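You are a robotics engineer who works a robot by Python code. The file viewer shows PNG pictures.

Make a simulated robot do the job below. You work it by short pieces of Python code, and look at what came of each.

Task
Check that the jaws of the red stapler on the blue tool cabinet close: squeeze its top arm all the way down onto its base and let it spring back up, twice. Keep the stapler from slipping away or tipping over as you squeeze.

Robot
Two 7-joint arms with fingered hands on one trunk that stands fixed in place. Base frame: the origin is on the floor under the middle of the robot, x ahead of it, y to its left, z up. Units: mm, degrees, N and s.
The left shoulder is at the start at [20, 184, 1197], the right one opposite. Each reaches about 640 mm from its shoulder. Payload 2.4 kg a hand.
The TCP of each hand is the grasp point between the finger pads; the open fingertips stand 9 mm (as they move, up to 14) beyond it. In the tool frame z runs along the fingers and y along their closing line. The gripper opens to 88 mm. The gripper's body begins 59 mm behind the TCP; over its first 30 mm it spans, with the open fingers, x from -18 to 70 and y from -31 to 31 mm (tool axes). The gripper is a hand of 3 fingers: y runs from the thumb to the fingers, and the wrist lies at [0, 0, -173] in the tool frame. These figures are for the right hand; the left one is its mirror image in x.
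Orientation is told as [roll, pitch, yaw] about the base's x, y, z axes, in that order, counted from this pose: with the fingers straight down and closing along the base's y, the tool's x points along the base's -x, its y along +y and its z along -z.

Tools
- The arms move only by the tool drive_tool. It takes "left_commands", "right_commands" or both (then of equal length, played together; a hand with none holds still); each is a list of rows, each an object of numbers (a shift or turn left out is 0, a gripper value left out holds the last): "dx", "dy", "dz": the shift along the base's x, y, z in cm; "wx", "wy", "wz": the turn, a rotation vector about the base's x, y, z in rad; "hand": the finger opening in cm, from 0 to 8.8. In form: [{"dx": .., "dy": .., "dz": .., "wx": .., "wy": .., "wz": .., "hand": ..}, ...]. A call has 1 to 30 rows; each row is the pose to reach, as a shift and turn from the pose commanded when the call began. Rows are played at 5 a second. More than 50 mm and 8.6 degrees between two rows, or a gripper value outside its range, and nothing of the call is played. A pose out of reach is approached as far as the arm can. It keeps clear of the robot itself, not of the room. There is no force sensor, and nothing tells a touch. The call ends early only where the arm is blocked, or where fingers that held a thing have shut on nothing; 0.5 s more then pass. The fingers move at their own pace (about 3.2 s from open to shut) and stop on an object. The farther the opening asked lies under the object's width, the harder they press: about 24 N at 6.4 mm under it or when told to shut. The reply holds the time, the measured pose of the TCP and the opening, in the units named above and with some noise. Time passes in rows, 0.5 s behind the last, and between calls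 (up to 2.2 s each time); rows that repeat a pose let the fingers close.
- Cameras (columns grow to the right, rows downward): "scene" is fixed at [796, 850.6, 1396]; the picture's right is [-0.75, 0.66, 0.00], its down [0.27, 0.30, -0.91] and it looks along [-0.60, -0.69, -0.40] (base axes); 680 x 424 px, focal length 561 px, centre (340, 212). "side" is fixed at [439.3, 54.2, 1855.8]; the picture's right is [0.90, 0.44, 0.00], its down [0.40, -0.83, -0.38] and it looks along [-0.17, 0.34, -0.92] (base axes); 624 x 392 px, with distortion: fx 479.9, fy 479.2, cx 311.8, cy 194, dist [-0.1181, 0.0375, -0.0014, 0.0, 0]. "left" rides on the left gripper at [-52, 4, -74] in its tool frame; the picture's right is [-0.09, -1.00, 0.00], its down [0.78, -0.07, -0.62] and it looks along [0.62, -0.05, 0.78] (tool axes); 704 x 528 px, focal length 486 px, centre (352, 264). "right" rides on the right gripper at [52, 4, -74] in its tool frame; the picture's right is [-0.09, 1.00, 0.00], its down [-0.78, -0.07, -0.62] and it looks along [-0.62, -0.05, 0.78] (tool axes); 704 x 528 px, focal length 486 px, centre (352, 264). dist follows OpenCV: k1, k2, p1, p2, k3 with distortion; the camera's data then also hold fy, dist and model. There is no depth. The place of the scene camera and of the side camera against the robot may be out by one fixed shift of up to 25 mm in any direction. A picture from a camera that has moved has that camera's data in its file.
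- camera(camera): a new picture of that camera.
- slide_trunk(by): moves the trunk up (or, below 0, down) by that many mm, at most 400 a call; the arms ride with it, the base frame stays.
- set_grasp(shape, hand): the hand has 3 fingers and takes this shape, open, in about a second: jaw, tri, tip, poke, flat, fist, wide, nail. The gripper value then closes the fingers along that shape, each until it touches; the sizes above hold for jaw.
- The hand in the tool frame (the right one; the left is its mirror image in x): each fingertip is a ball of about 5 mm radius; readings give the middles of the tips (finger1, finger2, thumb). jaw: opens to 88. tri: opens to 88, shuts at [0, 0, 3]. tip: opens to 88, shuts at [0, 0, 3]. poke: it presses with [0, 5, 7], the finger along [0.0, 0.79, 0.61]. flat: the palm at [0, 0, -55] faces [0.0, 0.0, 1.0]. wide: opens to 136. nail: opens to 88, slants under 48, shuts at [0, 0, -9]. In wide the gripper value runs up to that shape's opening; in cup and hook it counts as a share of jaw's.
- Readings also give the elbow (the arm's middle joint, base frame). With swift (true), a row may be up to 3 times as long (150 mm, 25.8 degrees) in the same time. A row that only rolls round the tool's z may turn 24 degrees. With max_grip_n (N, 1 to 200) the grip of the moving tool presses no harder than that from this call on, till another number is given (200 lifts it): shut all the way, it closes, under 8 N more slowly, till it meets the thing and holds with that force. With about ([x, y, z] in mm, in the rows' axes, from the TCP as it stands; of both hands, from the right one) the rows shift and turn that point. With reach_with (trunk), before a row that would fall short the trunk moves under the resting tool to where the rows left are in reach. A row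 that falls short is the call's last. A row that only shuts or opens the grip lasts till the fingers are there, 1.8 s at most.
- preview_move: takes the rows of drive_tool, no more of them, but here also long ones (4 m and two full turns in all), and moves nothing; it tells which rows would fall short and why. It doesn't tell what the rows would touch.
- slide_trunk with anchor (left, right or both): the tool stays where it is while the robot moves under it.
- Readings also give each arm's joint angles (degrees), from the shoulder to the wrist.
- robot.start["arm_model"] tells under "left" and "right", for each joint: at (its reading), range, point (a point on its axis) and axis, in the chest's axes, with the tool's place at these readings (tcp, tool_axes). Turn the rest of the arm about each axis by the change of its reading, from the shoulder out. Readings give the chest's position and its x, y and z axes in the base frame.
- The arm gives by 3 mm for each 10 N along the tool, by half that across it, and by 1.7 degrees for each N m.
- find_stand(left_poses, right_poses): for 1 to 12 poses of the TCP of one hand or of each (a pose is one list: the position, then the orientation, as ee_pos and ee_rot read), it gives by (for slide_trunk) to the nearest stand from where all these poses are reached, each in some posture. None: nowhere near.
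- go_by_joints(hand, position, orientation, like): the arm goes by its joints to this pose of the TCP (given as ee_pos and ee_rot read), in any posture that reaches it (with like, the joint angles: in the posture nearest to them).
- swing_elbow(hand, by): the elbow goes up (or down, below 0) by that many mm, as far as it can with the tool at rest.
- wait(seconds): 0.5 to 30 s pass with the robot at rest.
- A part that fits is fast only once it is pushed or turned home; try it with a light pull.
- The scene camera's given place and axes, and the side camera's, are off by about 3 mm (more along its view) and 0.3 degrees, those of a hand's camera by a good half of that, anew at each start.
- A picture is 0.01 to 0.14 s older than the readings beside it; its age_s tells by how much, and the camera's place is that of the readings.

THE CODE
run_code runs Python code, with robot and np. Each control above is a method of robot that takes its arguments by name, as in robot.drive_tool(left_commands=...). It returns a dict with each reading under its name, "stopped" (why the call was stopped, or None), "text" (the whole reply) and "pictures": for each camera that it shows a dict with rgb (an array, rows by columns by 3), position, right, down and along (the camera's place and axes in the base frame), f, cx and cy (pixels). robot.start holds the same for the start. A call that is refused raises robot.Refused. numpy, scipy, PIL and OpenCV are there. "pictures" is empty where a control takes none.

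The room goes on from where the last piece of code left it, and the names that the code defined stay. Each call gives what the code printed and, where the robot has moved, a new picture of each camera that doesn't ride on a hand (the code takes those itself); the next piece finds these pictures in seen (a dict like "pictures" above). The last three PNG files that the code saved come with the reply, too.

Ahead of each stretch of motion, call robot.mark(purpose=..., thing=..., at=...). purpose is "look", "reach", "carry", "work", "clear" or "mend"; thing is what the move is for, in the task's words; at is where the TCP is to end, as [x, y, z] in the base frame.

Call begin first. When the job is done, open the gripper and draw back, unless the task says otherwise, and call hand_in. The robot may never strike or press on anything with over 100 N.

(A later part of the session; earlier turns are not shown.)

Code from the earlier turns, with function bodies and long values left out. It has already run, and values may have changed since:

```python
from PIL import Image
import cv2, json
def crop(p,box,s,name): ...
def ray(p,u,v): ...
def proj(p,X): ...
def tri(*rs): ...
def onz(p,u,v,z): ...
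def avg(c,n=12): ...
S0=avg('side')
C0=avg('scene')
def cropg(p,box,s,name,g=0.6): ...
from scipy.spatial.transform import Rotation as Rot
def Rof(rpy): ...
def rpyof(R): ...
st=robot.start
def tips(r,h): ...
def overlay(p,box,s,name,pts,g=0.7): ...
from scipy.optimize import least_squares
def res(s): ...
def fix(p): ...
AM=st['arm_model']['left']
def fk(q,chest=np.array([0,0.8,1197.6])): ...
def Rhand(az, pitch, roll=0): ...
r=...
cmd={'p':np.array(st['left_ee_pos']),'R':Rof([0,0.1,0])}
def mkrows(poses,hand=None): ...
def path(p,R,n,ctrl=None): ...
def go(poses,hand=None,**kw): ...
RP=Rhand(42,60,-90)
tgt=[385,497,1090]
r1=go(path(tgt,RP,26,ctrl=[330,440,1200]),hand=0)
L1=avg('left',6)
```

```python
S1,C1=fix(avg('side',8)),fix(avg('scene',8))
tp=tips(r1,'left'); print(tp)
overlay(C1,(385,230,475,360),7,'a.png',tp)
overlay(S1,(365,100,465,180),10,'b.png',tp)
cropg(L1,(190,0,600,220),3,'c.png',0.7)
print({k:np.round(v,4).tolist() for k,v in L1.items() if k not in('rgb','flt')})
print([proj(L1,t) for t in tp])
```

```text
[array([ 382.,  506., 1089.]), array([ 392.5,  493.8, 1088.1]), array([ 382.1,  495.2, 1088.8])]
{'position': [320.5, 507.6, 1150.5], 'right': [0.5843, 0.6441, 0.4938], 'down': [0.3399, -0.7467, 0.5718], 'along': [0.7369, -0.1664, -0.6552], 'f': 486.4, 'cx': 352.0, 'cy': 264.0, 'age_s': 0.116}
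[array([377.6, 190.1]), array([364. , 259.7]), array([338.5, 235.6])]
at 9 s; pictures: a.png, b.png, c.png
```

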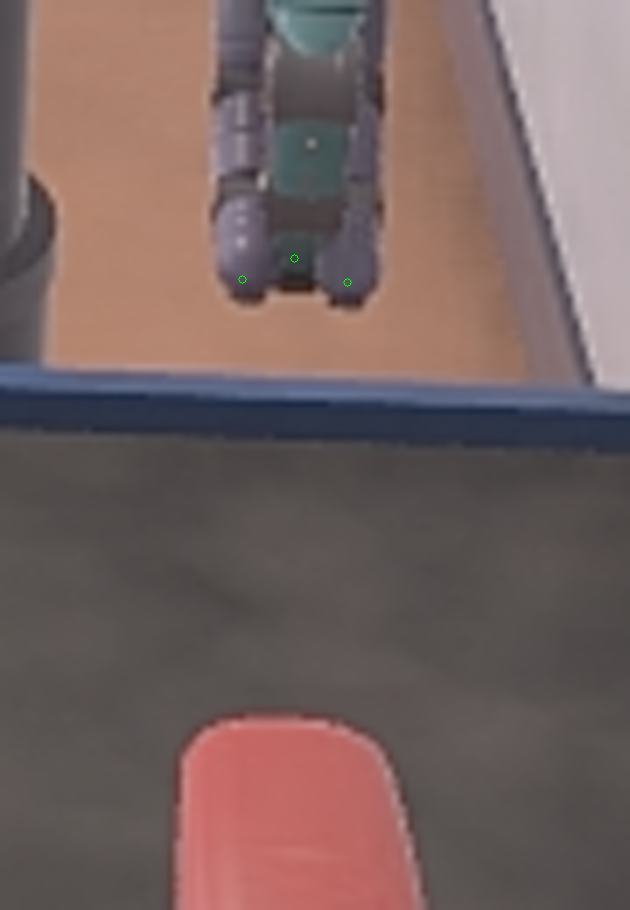

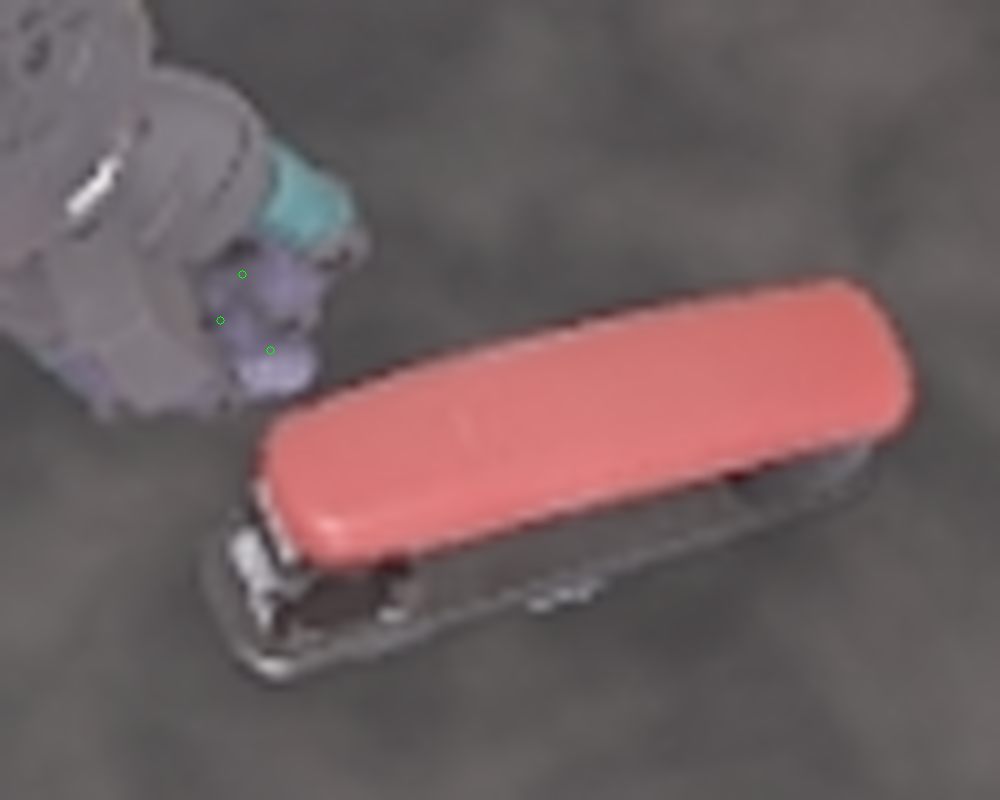

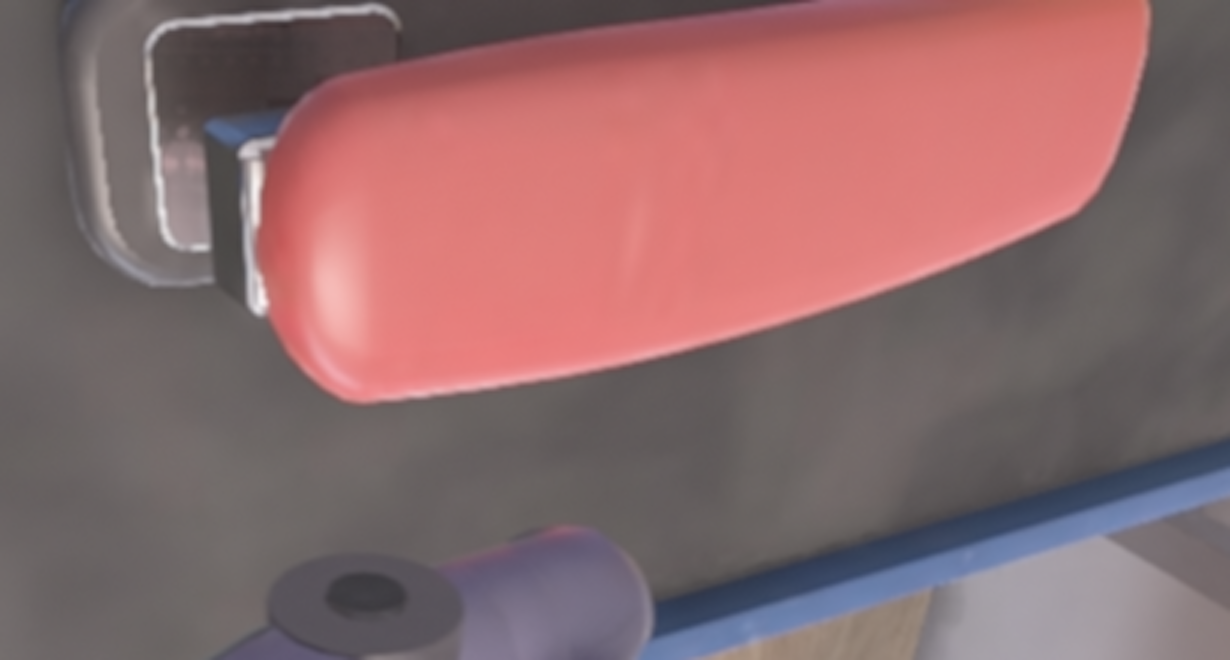

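```python
def fixS(p):
    q=fix(p); q['cx']+=1.7; q['cy']+=2.2; return q
def fixC(p):
    q=fix(p); q['cx']+=0.2; q['cy']-=0.6; return q
S,C=fixS(S0),fixC(C0)
def redmask(p):
    a=p['rgb'].astype(float); m=((a[...,0]-a[...,1])>45)&((a[...,0]-a[...,2])>40)&(np.abs(a[...,1]-a[...,2])<22)
    n,l,s,c=cv2.connectedComponentsWithStats(m.astype(np.uint8)); return l,s
def contour(p,seed):
    l,s=redmask(p); m=(l==l[seed[1],seed[0]]).astype(np.uint8)
    c=max(cv2.findContours(m,cv2.RETR_EXTERNAL,cv2.CHAIN_APPROX_NONE)[0],key=len)[:,0].astype(float)+0.5
    H,W=m.shape; return c[(c[:,1]>2)&(c[:,1]<H-2)]
def projN(p,X):
    d=X-p['position']; z=d@p['along']; x=d@p['right']/z; y=d@p['down']/z
    if 'dist' in p:
        k1,k2,p1,p2,k3=p['dist']; r2=x*x+y*y; s=1+k1*r2+k2*r2*r2
        x,y=x*s+2*p1*x*y, y*s+p1*(r2+2*y*y)
    return np.c_[p['cx']+p['f']*x,p['cy']+p.get('fy',p['f'])*y]
sph=np.array([[np.cos(a)*np.cos(b),np.sin(a)*np.cos(b),np.sin(b)] for a in np.linspace(0,2*np.pi,16,endpoint=False) for b in np.linspace(-1.5,1.5,9)])
def model(v):
    x,y,yaw,Ln,w0,w1,z0,z1,bul,th,r,wb=v
    d=np.array([np.cos(np.radians(yaw)),np.sin(np.radians(yaw)),0]); n=np.array([-d[1],d[0],0]); out=[]
    for t in np.linspace(0,1,9):
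        w=(w0+(w1-w0)*t+wb*4*t*(1-t))/2-r; zl=z0+(z1-z0)*t; zt=zl+bul*4*t*(1-t)
        for sg in(-1,1):
            for z in (zt-r,zl-th+r): out.append(np.array([x,y,z])+d*(r+t*(Ln-2*r))+n*sg*w)
    return (np.array(out)[:,None]+sph*r).reshape(-1,3)
def fitcap(views,v0):
    def f(v):
        X=model(v); r=[]
        for p,c,wt in views:
            h=cv2.convexHull(projN(p,X).astype(np.float32))
            r+=[wt*cv2.pointPolygonTest(h,(float(a),float(b)),True) for a,b in c]
        return np.r_[r,0.05*(v-v0)]
    def jac(v):
        return np.array([(f(v+e*0.1)-f(v-e*0.1))/0.2 for e in np.eye(len(v))]).T
    s=least_squares(f,v0,jac,loss='soft_l1'); print(s.x,'rms',np.sqrt(np.mean(s.fun**2))); return s.x
views=[(S,contour(S,(420,142))[::2],1.2),(C,contour(C,(428,380))[::3],1),(L1,contour(L1,(400,60))[::8],0.5)]
v=fitcap(views,np.array([397,510,42,135,30,32,1017,1005,4,15,6,1.]))
# anvil plate corners / magazine nose
print('mag top nose',tri(ray(L1,273,76),ray(S,392.5,152)))
print('base corner',tri(ray(L1,228,88),ray(S,392,166.8)))
for z in (965,970,975): print(z,[onz(L1,*uv,z) for uv in [(238,8),(245,84),(323,0)]],onz(S,405,161,z),onz(S,393,164,z))
print('mat',tri(ray(C,345.5,290),ray(S,326.5,227)))
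```

```text
[ 397.7  509.6   45.6  138.    31.7   33.2 1020.8 1005.6    9.7   14.1
    7.1    0.7] rms 0.7519566746069983
mag top nose (array([ 397. ,  510. , 1006.8]), [np.float64(0.28929340406482384), np.float64(0.2892934040648084)])
base corner (array([405.9, 497.1, 970.5]), [np.float64(0.8502736327800299), np.float64(0.8502736327801467)])
965 [array([393.4, 520.7, 965. ]), array([412.3, 501.6, 965. ]), array([417., 545., 965.])] [425.5 525.  965. ] [405.7 507.5 965. ]
970 [array([391.4, 520.3, 970. ]), array([409.8, 501.7, 970. ]), array([414.4, 544. , 970. ])] [425.7 522.2 970. ] [405.9 504.9 970. ]
975 [array([389.4, 520. , 975. ]), array([407.3, 501.9, 975. ]), array([411.8, 543. , 975. ])] [425.8 519.5 975. ] [406.2 502.2 975. ]
mat (array([343.5, 322.2, 963.1]), [np.float64(3.18984282489363), np.float64(3.189842824893706)])
at 9 s; pictures: none, as the robot has not moved
```

```python
yaw=45.6; d=np.array([np.cos(np.radians(yaw)),np.sin(np.radians(yaw)),0]); n=np.array([-d[1],d[0],0])
nose=np.array([397.9,510.0,0])
RP=Rhand(yaw,60,-90)
tgt=nose+d*19+[0,0,1039]
robot.mark(purpose='reach',thing='top arm of the red stapler',at=tgt.tolist())
r2=go(path(tgt,RP,8,ctrl=[407,519,1064]))
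L2=avg('left',6); cropg(L2,(0,0,704,400),2,'left2.png',0.7)
C2=fixC(avg('scene',6)); S2=fixS(avg('side',6))
overlay(C2,(385,280,475,400),7,'a.png',tips(r2,'left'))
overlay(S2,(365,100,465,180),10,'b.png',tips(r2,'left'))
print([( (t-nose)@d,(t-nose)@n,t[2]) for t in tips(r2,'left')])
```

```text
stopped None t 10.7 cmd [ 411.2  523.6 1039. ] meas [411.6, 522.5, 1037.7] [-29.9, -0.1, 135.5] 0.0 [[-7.7, -6.2, 1.4], [8.7, -5.6, 2.3], [-0.2, 0.1, -1.7]] [106.0, 17.8, -59.2, 55.8, 68.4, -43.4, 154.8] [0.1, 0.9, 1197.5]
[(np.float64(24.602362980719224), np.float64(6.643617912964741), np.float64(1039.5904047075956)), (np.float64(24.50224395216239), np.float64(-9.754323610906551), np.float64(1038.4824832483675)), (np.float64(17.582523578484633), np.float64(-0.8433393465534272), np.float64(1039.1242225962021))]
at 11 s; pictures: scene, side, left2.png, a.png, b.png
```

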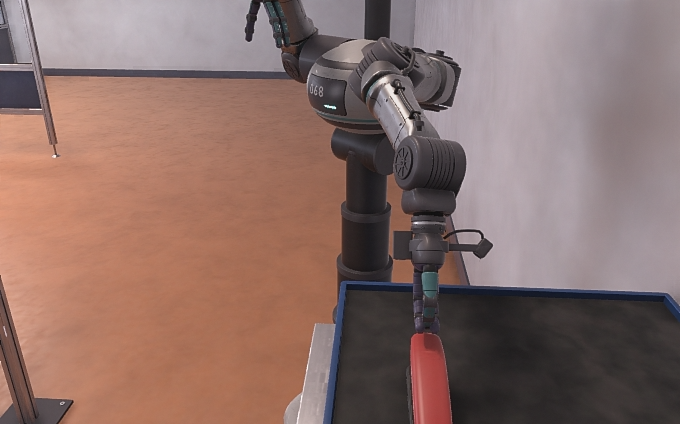

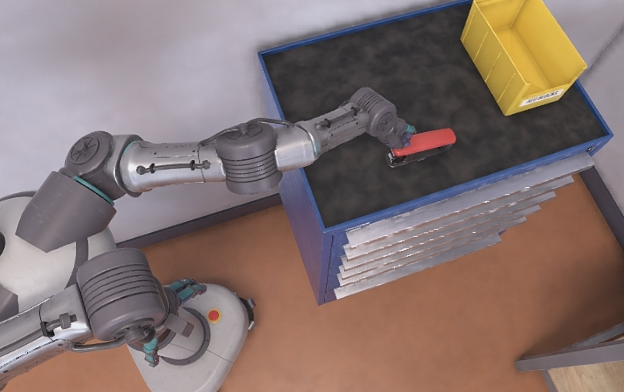

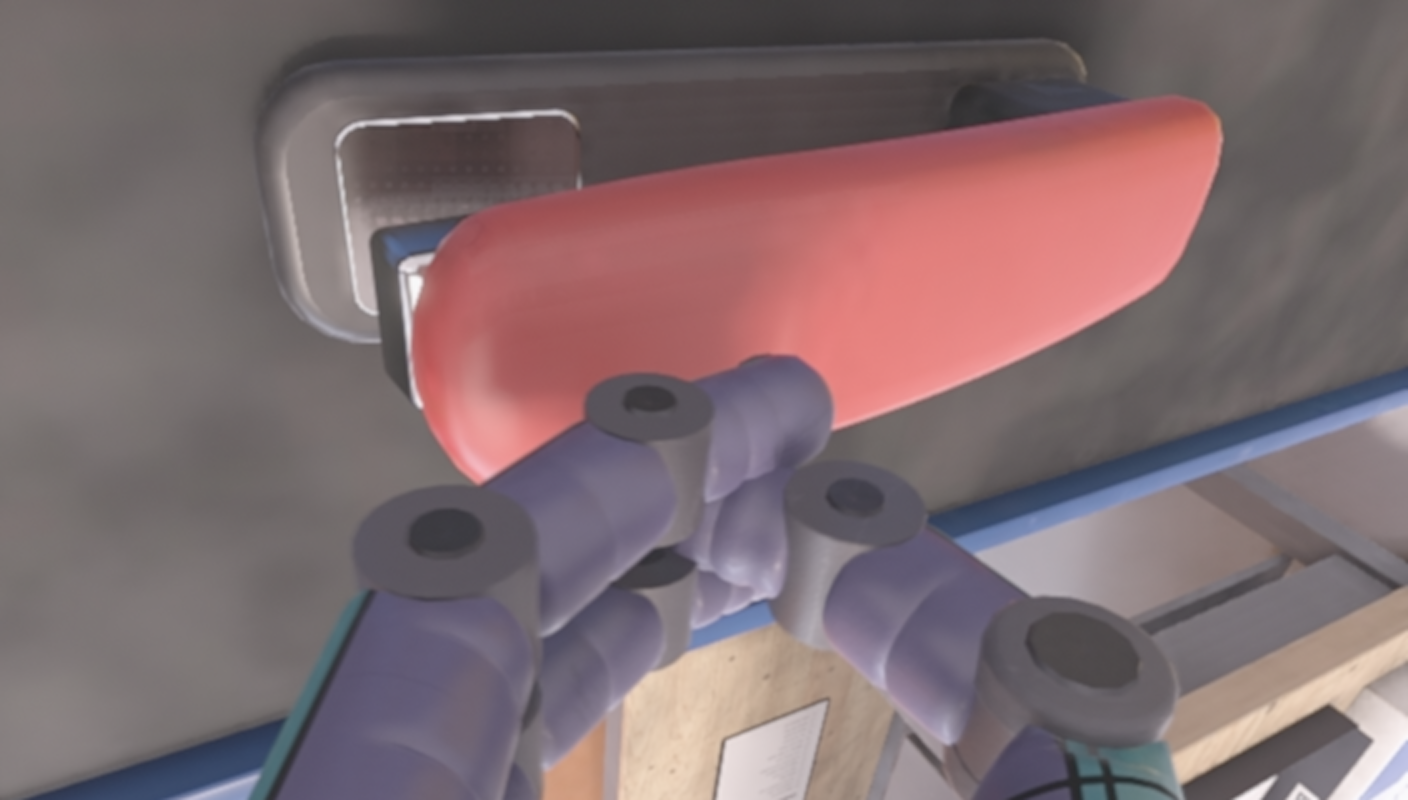

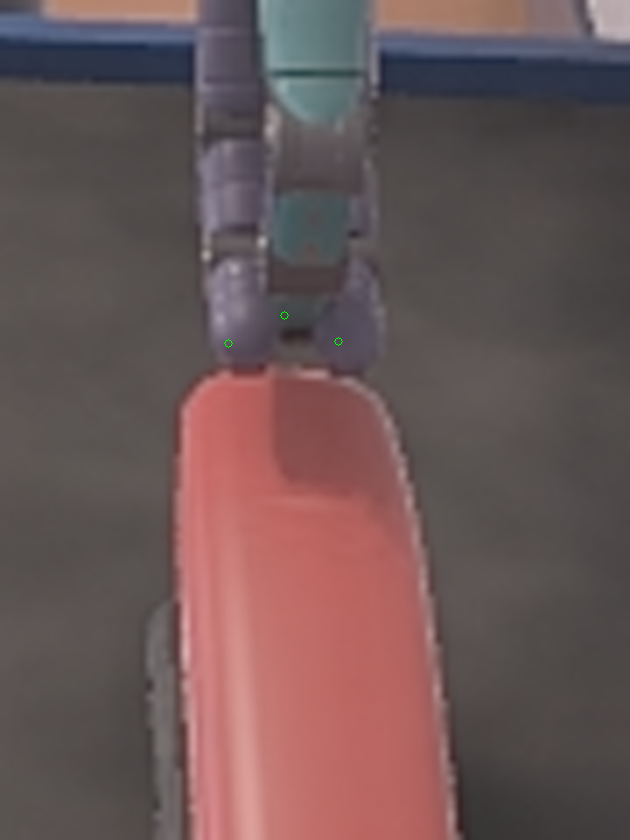

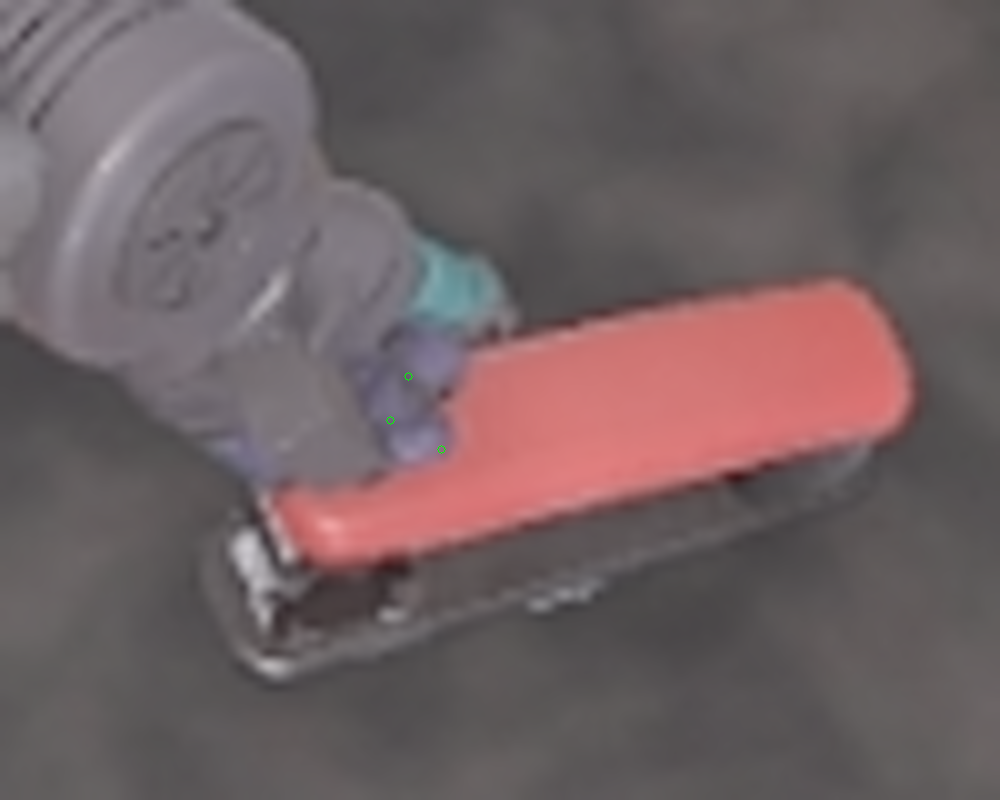

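```python
def loc(X): return np.array([(X-nose)@d,(X-nose)@n,X[2]])
F={}
for nm,a,b in [('mag bottom',(259.3,41.7),(186.5,116.5)),('mag top',(270.3,50),(200,131.5)),('anvil a',(240.7,10),(172.5,65)),('anvil b',(321,3.7),(286.5,58)),('anvil c',(246,81),(180.5,154.5))]:
    X,e=tri(ray(L1,*a),ray(L2,*b)); F[nm]=X; print(nm,loc(X),np.round(e,2))
```

```text
mag bottom [  3.6   4.9 987.1] [0.3 0.3]
mag top [  4.4   4.2 994.6] [0.4 0.4]
anvil a [  8.1   7.8 957.5] [0.5 0.5]
anvil b [ 42.5   7.1 956.2] [0.7 0.7]
anvil c [  5.8 -16.5 962.3] [0.5 0.5]
at 11 s; pictures: none, as the robot has not moved
```

```python
from scipy.optimize import brentq
def sym(p,a,b,n0=0):
    z=brentq(lambda z: loc(onz(p,*a,z))[1]+loc(onz(p,*b,z))[1]-2*n0,900,1060); return loc(onz(p,*a,z)),loc(onz(p,*b,z))
def campose(c,k=10):
    ps=[robot.camera(camera=c)['pictures'][c] for i in range(k)]
    q=dict(ps[-1])
    for key in('position','right','down','along'): q[key]=np.mean([p[key] for p in ps],0)
    q['flt']=np.mean([p['rgb'].astype(float) for p in ps],0); q['rgb']=q['flt'].astype(np.uint8)
    print('cam sd',np.std([p['position'] for p in ps],0),loc(q['position']))
    return q
print(loc(L2['position'])); L2=campose('left')
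print('L2 mag bottom',sym(L2,(186.5,116.5),(192.5,186)))
print('L2 mag top',sym(L2,(200,131.5),(207,202)))
print('L2 anvil',sym(L2,(178,61),(186,157)))
print('L1 mag bottom',sym(L1,(259.3,41.7),(262,93)))
print('L1 anvil',sym(L1,(246,7.5),(251,83)))
```

```text
[ -21.3   51.3 1101.3]
cam sd [0. 0. 0.] [ -21.3   51.2 1101.4]
L2 mag bottom (array([  1.7,   8.4, 997. ]), array([  1. ,  -8.4, 997. ]))
L2 mag top (array([   2.2,    8.4, 1005.2]), array([   1.9,   -8.4, 1005.2]))
L2 anvil (array([  6.6,  12.8, 973. ]), array([  5.4, -12.8, 973. ]))
L1 mag bottom (array([ -0.1,   8.1, 996.7]), array([ -0.7,  -8.1, 996.7]))
L1 anvil (array([  4.3,  12.7, 974.1]), array([  3.4, -12.7, 974.1]))
at 11 s; pictures: none, as the robot has not moved
```

```python
def pz(z): # TCP place for a commanded height: follows the top arm's arc
    return nose+d*(19-3*np.clip((1028-z)/22,0,1))+np.array([0,0,z])
def stroke(z1,nr):
    z0=cmd['p'][2]; t=np.arange(1,nr+1)/nr; s=t*t*(3-2*t)
    return [(pz(z0+(z1-z0)*k),RP) for k in s]
def look(r,tag=''):
    L=avg('left',5); Cc=fixC(avg('scene',5)); Ss=fixS(avg('side',5))
    cropg(L,(0,0,704,400),2,'left.png',0.7)
    cropg(Cc,(385,300,475,424),7,'a.png',0.7); cropg(Ss,(365,100,465,180),10,'b.png',0.7)
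    print('tcp',loc(np.array(r['left_ee_pos'])),'cam',loc(L['position']),'tips',[loc(t) for t in tips(r,'left')])
    return L,Cc,Ss
robot.mark(purpose='work',thing='top arm of the red stapler',at=pz(1002).tolist())
r3=go(stroke(1002,12))
L3,C3,S3=look(r3)
```

```text
stopped None t 14.2 cmd [ 409.1  521.4 1002. ] meas [406.7, 519.6, 1004.2] [-29.9, -0.2, 135.5] 0.0 [[-8.0, -5.6, 1.4], [7.7, -5.0, 1.0], [-0.2, 7.7, -6.2]] [102.6, 18.6, -54.9, 56.8, 70.6, -38.5, 152.0] [-0.2, -2.0, 1196.7]
tcp [  13.     0.4 1004.2] cam [ -25.6   50.7 1066.8] tips [array([  18.6,    8.4, 1005.8]), array([  17.8,   -7.3, 1005.8]), array([   3.3,    0.6, 1005.7])]
at 14 s; pictures: scene, side, left.png, a.png, b.png
```

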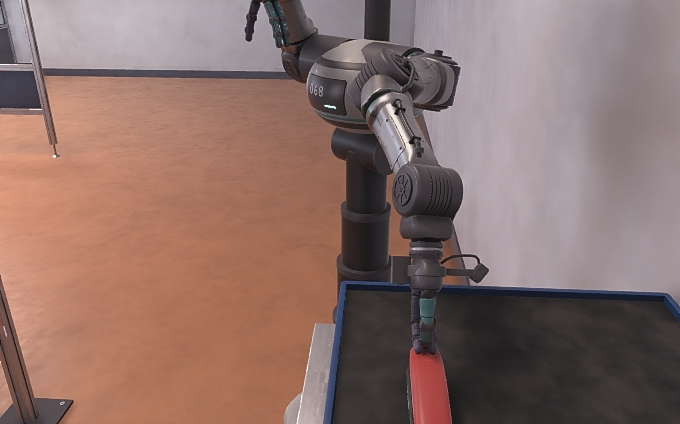

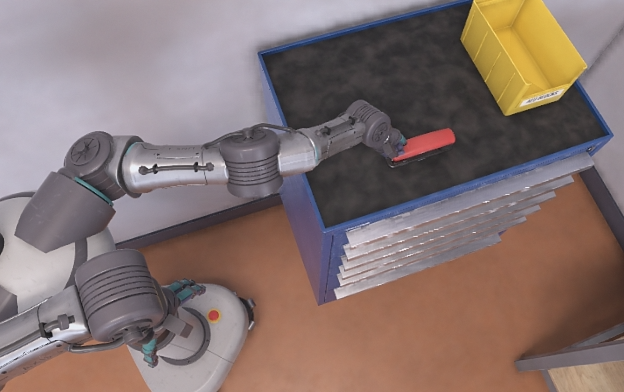

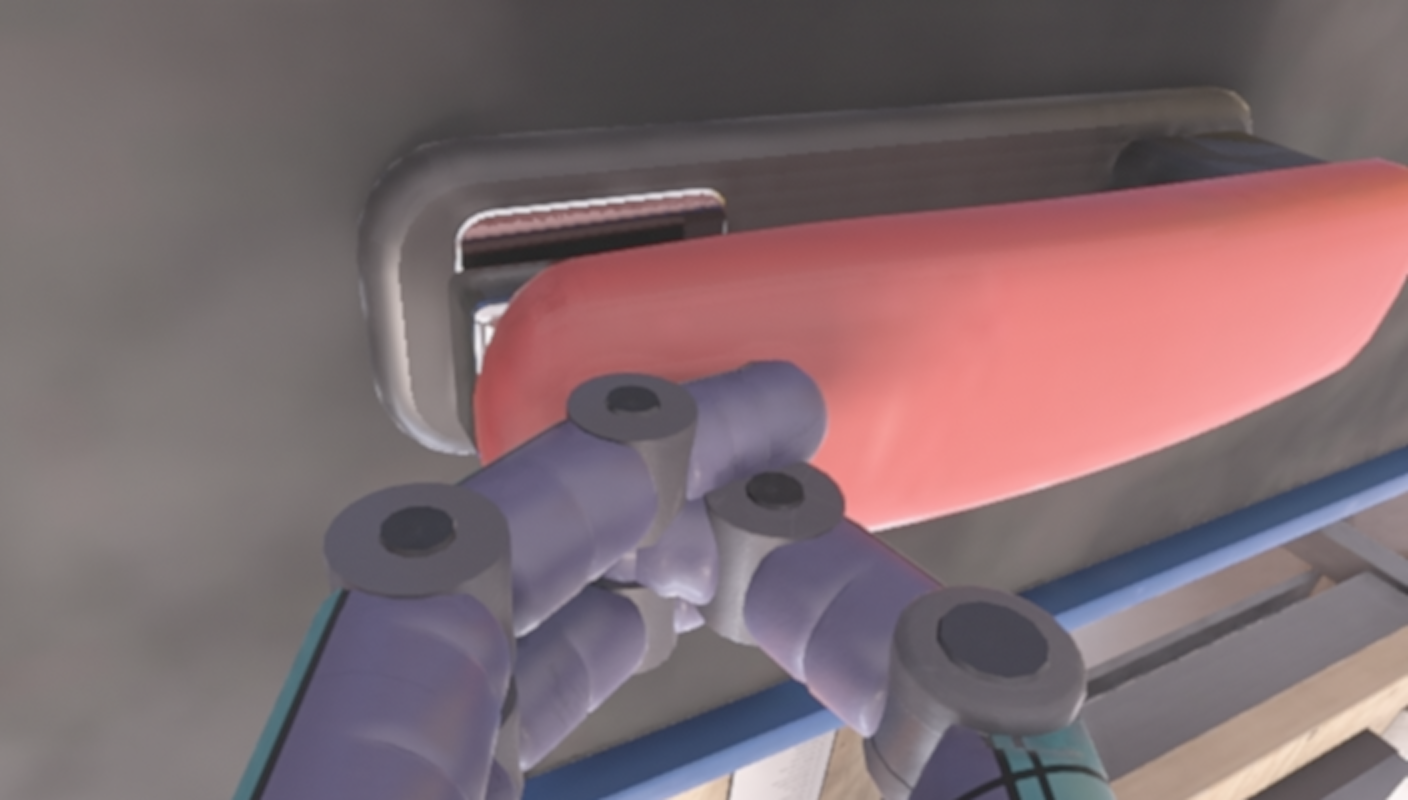

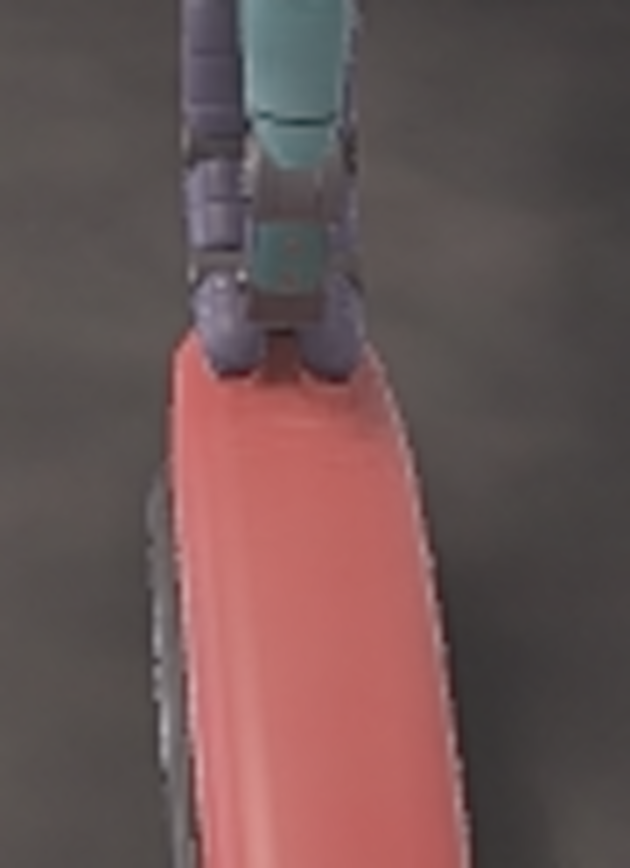

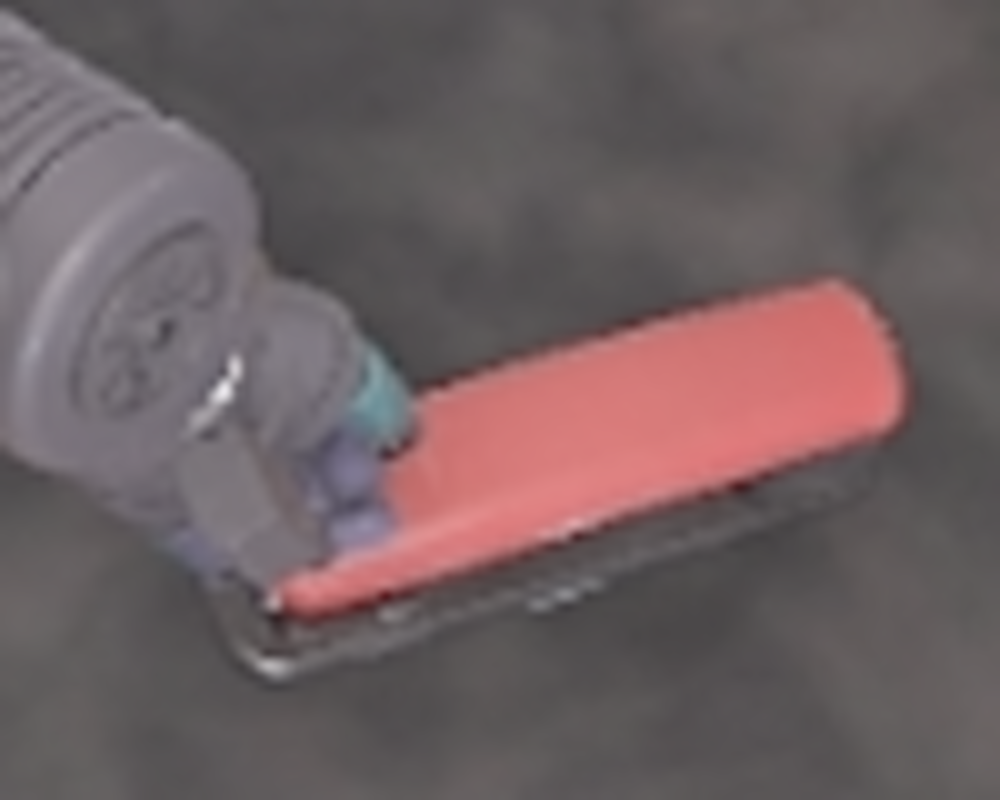

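```python
def onn(p,u,v,n0):
    o,dd=ray(p,u,v); t=(n0-(o-nose)@n)/(dd@n); return loc(o+dd*t)
print('mag bottom',onn(L3,226.5,137,8.4),'top',onn(L3,238,154,8.4),'anvil',onn(L3,240,106.5,12.8),onn(L3,353,95,12.8),'refl',onn(L3,233,121.5,8.4))
cropg(L3,(170,60,400,240),6,'z.png',0.55)
```

```text
mag bottom [  1.6   8.4 976. ] top [  1.2   8.4 983.9] anvil [  6.   12.8 972.4] [ 32.2  12.8 973.3] refl [  5.4   8.4 969. ]
at 14 s; pictures: z.png
```

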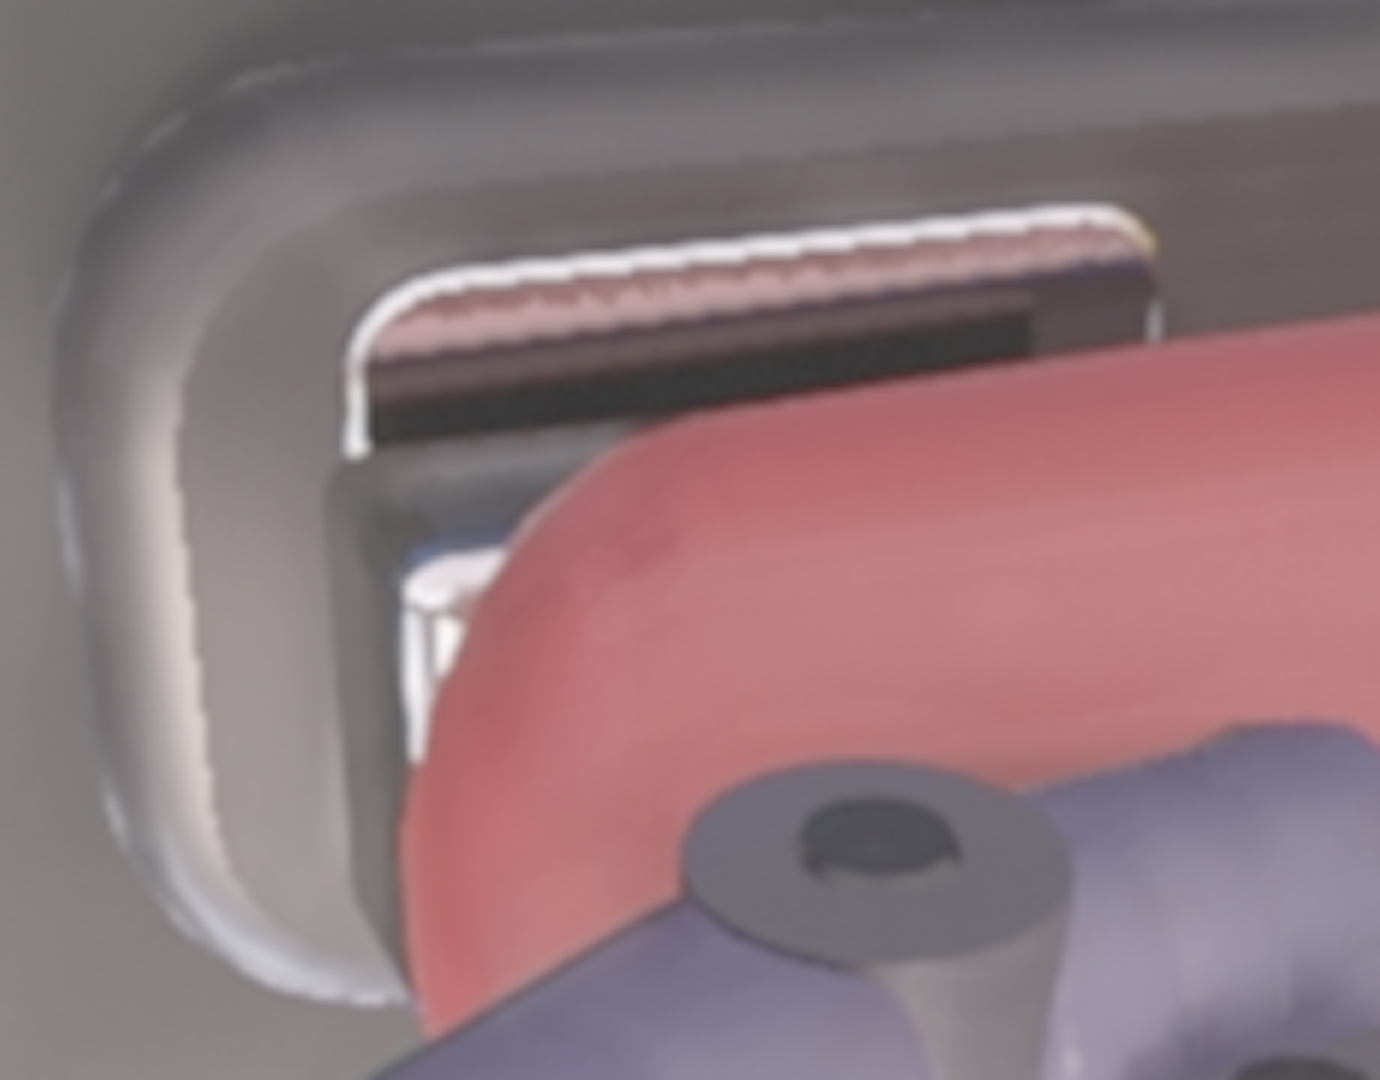

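```python
def pz(z):
    return nose+d*np.interp(z,[985,1002,1006,1028],[19,16,16,19])+np.array([0,0,z])
robot.mark(purpose='work',thing='top arm of the red stapler',at=pz(995).tolist())
r4=go(stroke(995,4))
L4,C4,S4=look(r4)
cropg(L4,(170,60,400,240),6,'z.png',0.55);
```

```text
stopped None t 15.3 cmd [410.  522.3 995. ] meas [408.3, 518.7, 1004.6] [-30.1, -0.3, 135.5] 0.0 [[-7.9, -6.6, 0.7], [8.1, -5.4, 0.6], [-0.1, 9.0, -7.8]] [102.0, 19.0, -54.7, 55.7, 70.5, -38.4, 152.4] [-1.3, -2.5, 1196.3]
tcp [  13.5   -1.3 1004.6] cam [ -26.3   51.2 1066.8] tips [array([  19.6,    6.5, 1007.3]), array([  18.5,   -9.5, 1006.7]), array([   1.8,   -1.2, 1006.8])]
at 15 s; pictures: scene, side, a.png, b.png, z.png
```

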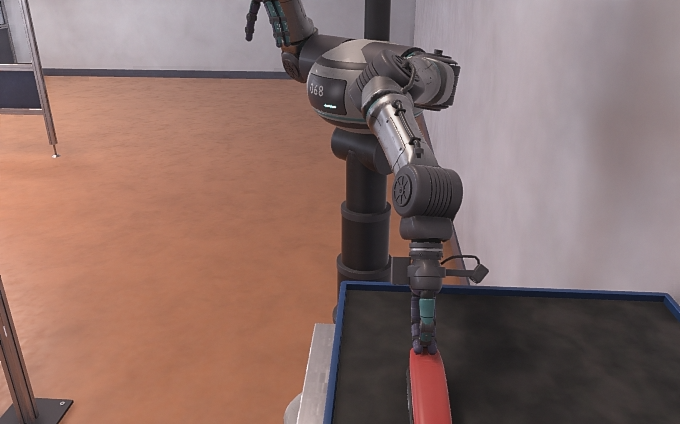

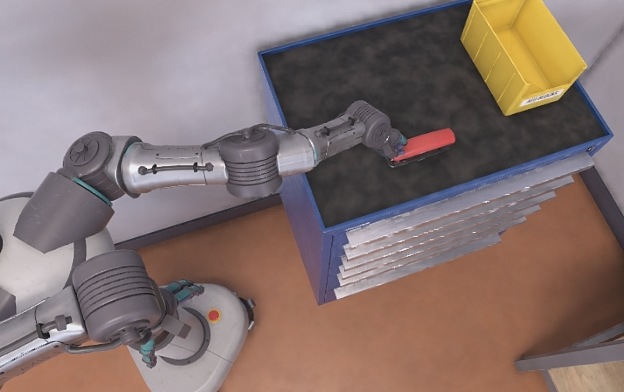

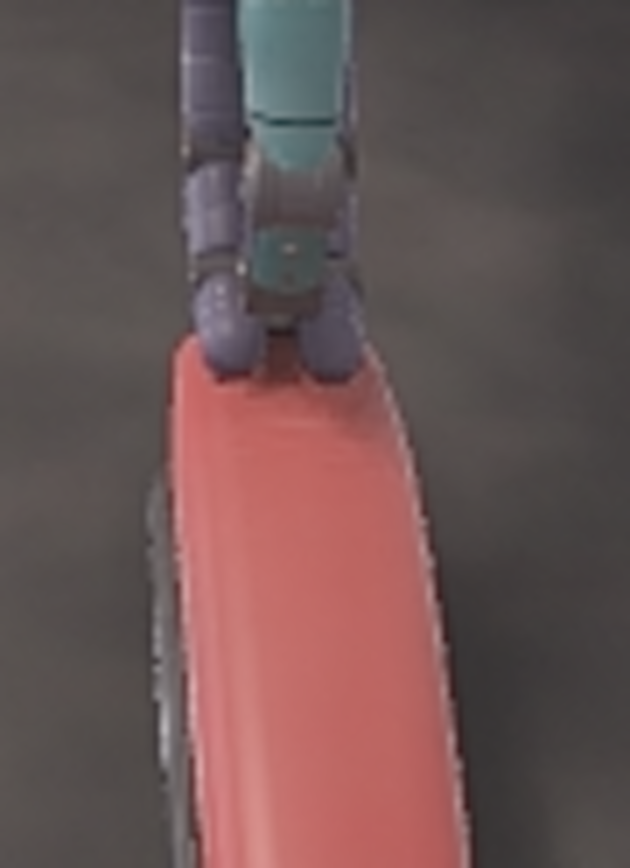

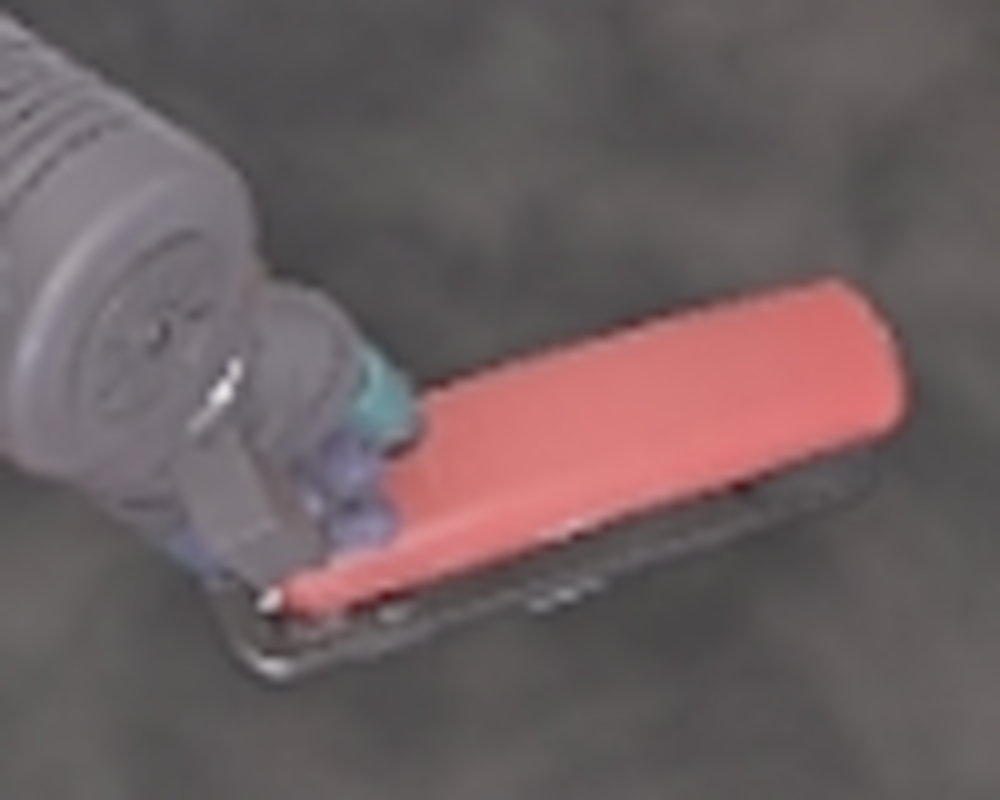

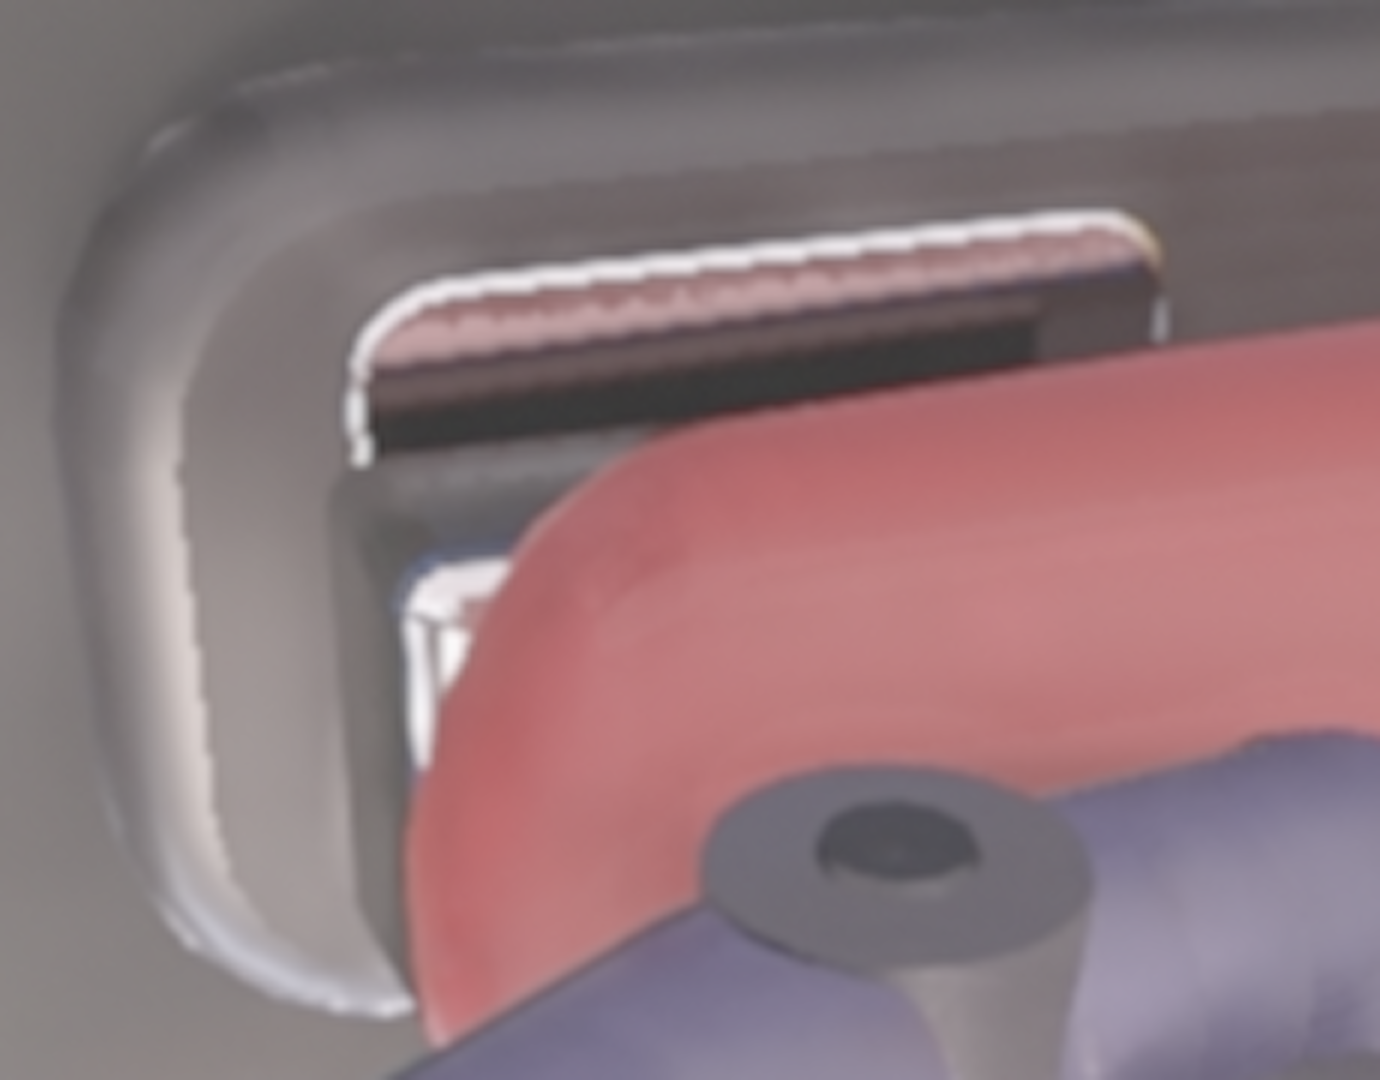

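```python
robot.mark(purpose='work',thing='top arm of the red stapler',at=pz(1036).tolist())
r5=go(stroke(1036,10))
L5,C5,S5=look(r5)
cropg(L5,(0,0,704,400),2,'left.png',0.7)
for nm,c in (('start',C0),('down',C4),('now',C5)):
    l,s=redmask(c); m=l==l[390,430]; print(nm,[int(np.argmax(m[:,u])) for u in (413,418,425,432,438)])
```

```text
stopped None t 17.7 cmd [ 411.2  523.6 1036. ] meas [411.3, 523.1, 1035.8] [-29.9, -0.1, 135.5] 0.0 [[-8.6, -5.4, 1.7], [7.7, -5.2, 1.3], [0.0, 6.8, -2.7]] [105.4, 17.8, -59.7, 55.8, 69.7, -43.6, 154.2] [0.0, 0.2, 1197.4]
tcp [  18.7   -0.4 1035.8] cam [ -20.5   51.8 1098.1] tips [array([  24.3,    8.2, 1037. ]), array([  23.9,   -8.1, 1037.3]), array([  11.5,   -0.4, 1034.8])]
start [335, 333, 332, 333, 337]
down [349, 354, 355, 355, 356]
now [335, 333, 334, 336, 340]
at 18 s; pictures: scene, side, a.png, b.png, left.png
```

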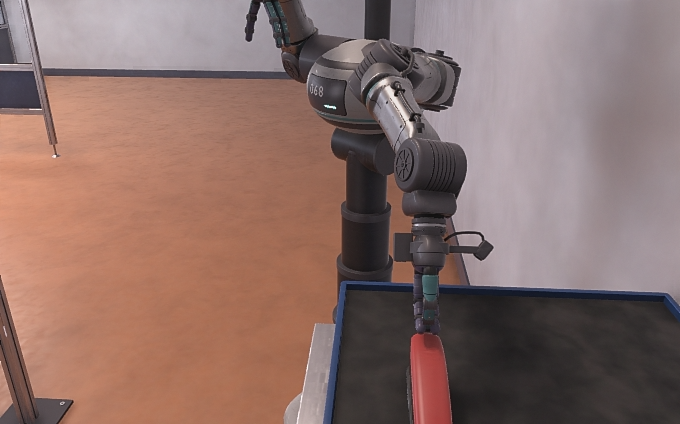

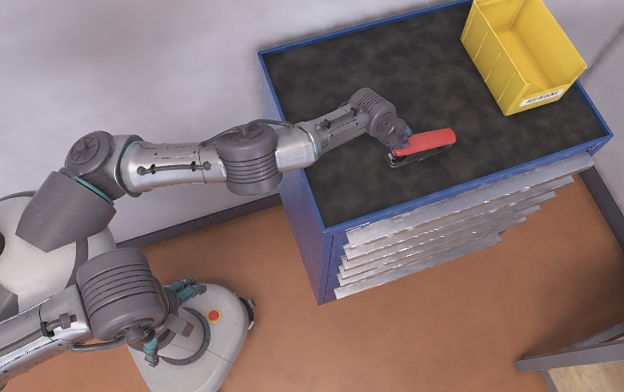

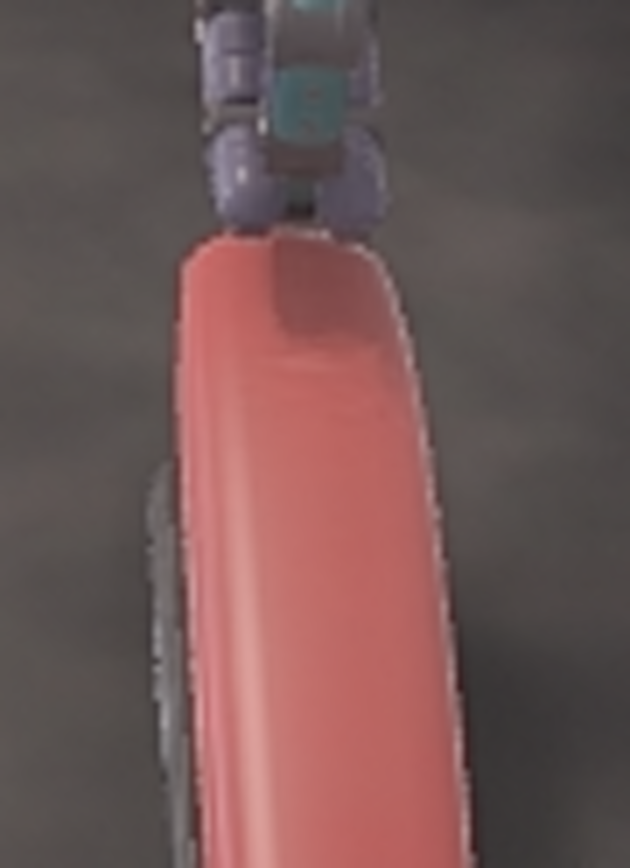

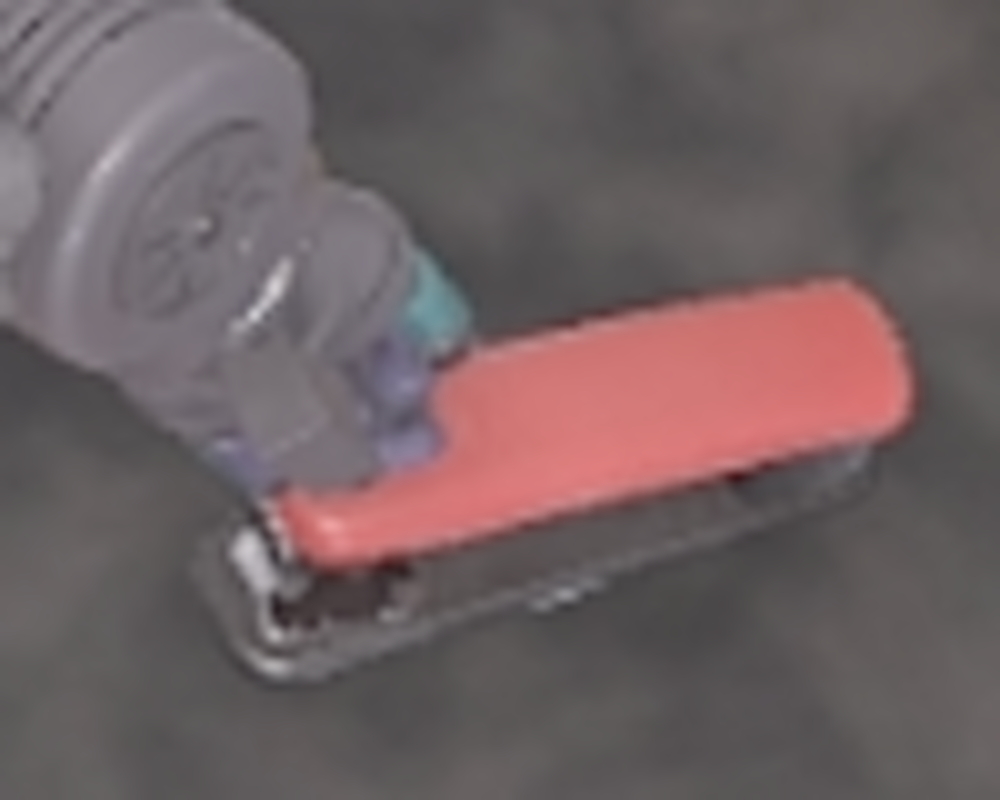

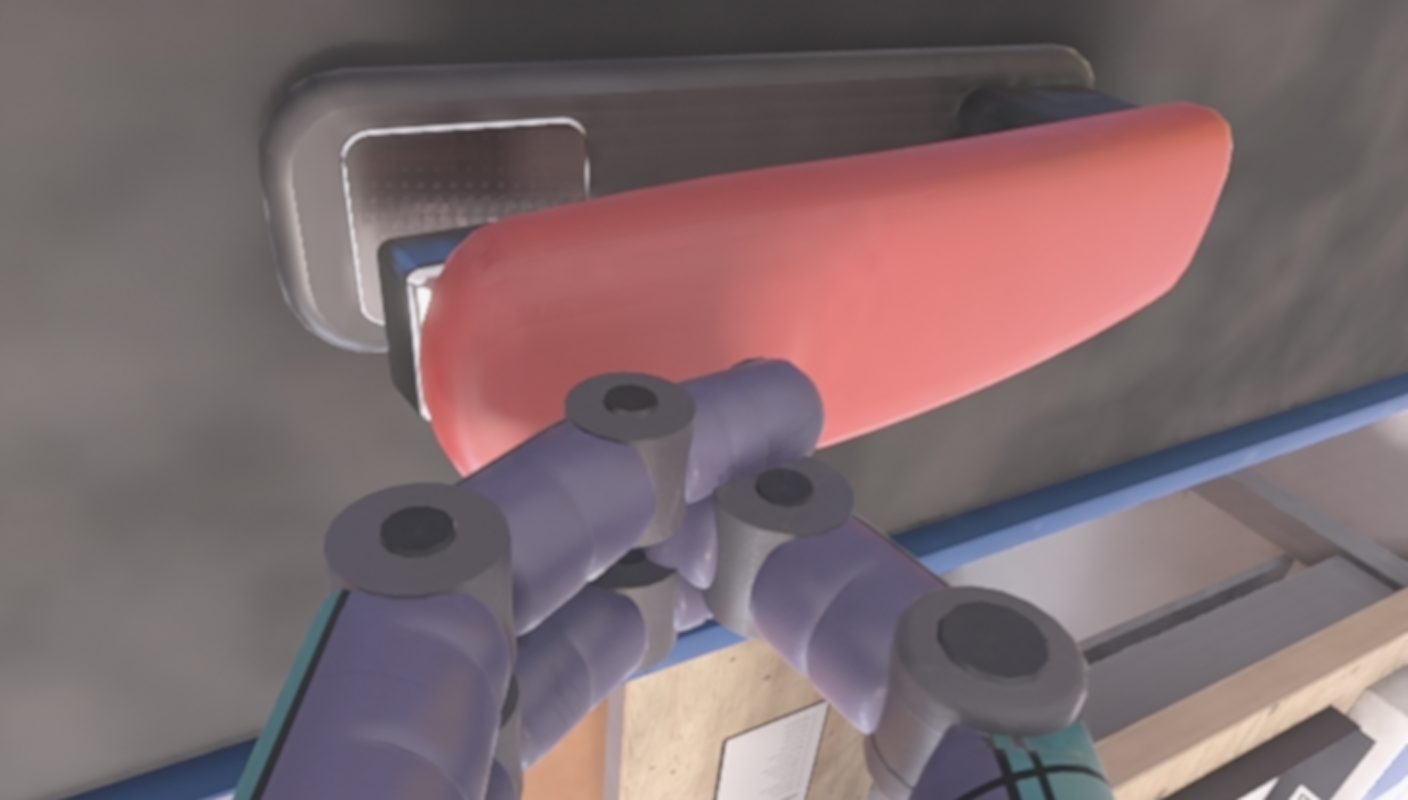

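```python
robot.mark(purpose='work',thing='top arm of the red stapler',at=pz(996).tolist())
r6=go(stroke(996,12))
L6,C6,S6=look(r6)
cropg(L6,(170,60,400,240),6,'z.png',0.55);
```

```text
stopped None t 21.1 cmd [409.8 522.2 996. ] meas [408.8, 519.2, 1005.6] [-30.3, -0.3, 135.5] 0.0 [[-8.0, -6.4, 2.1], [7.7, -5.2, 1.3], [0.2, 4.6, -3.8]] [101.7, 18.8, -55.7, 55.6, 71.7, -39.0, 152.2] [-1.5, -2.5, 1195.1]
tcp [  14.2   -1.4 1005.6] cam [ -25.2   50.5 1068.1] tips [array([  20.8,    6.6, 1007.1]), array([  19.3,   -9.1, 1007.1]), array([   8.3,   -1.5, 1006.6])]
at 21 s; pictures: scene, side, a.png, b.png, z.png
```

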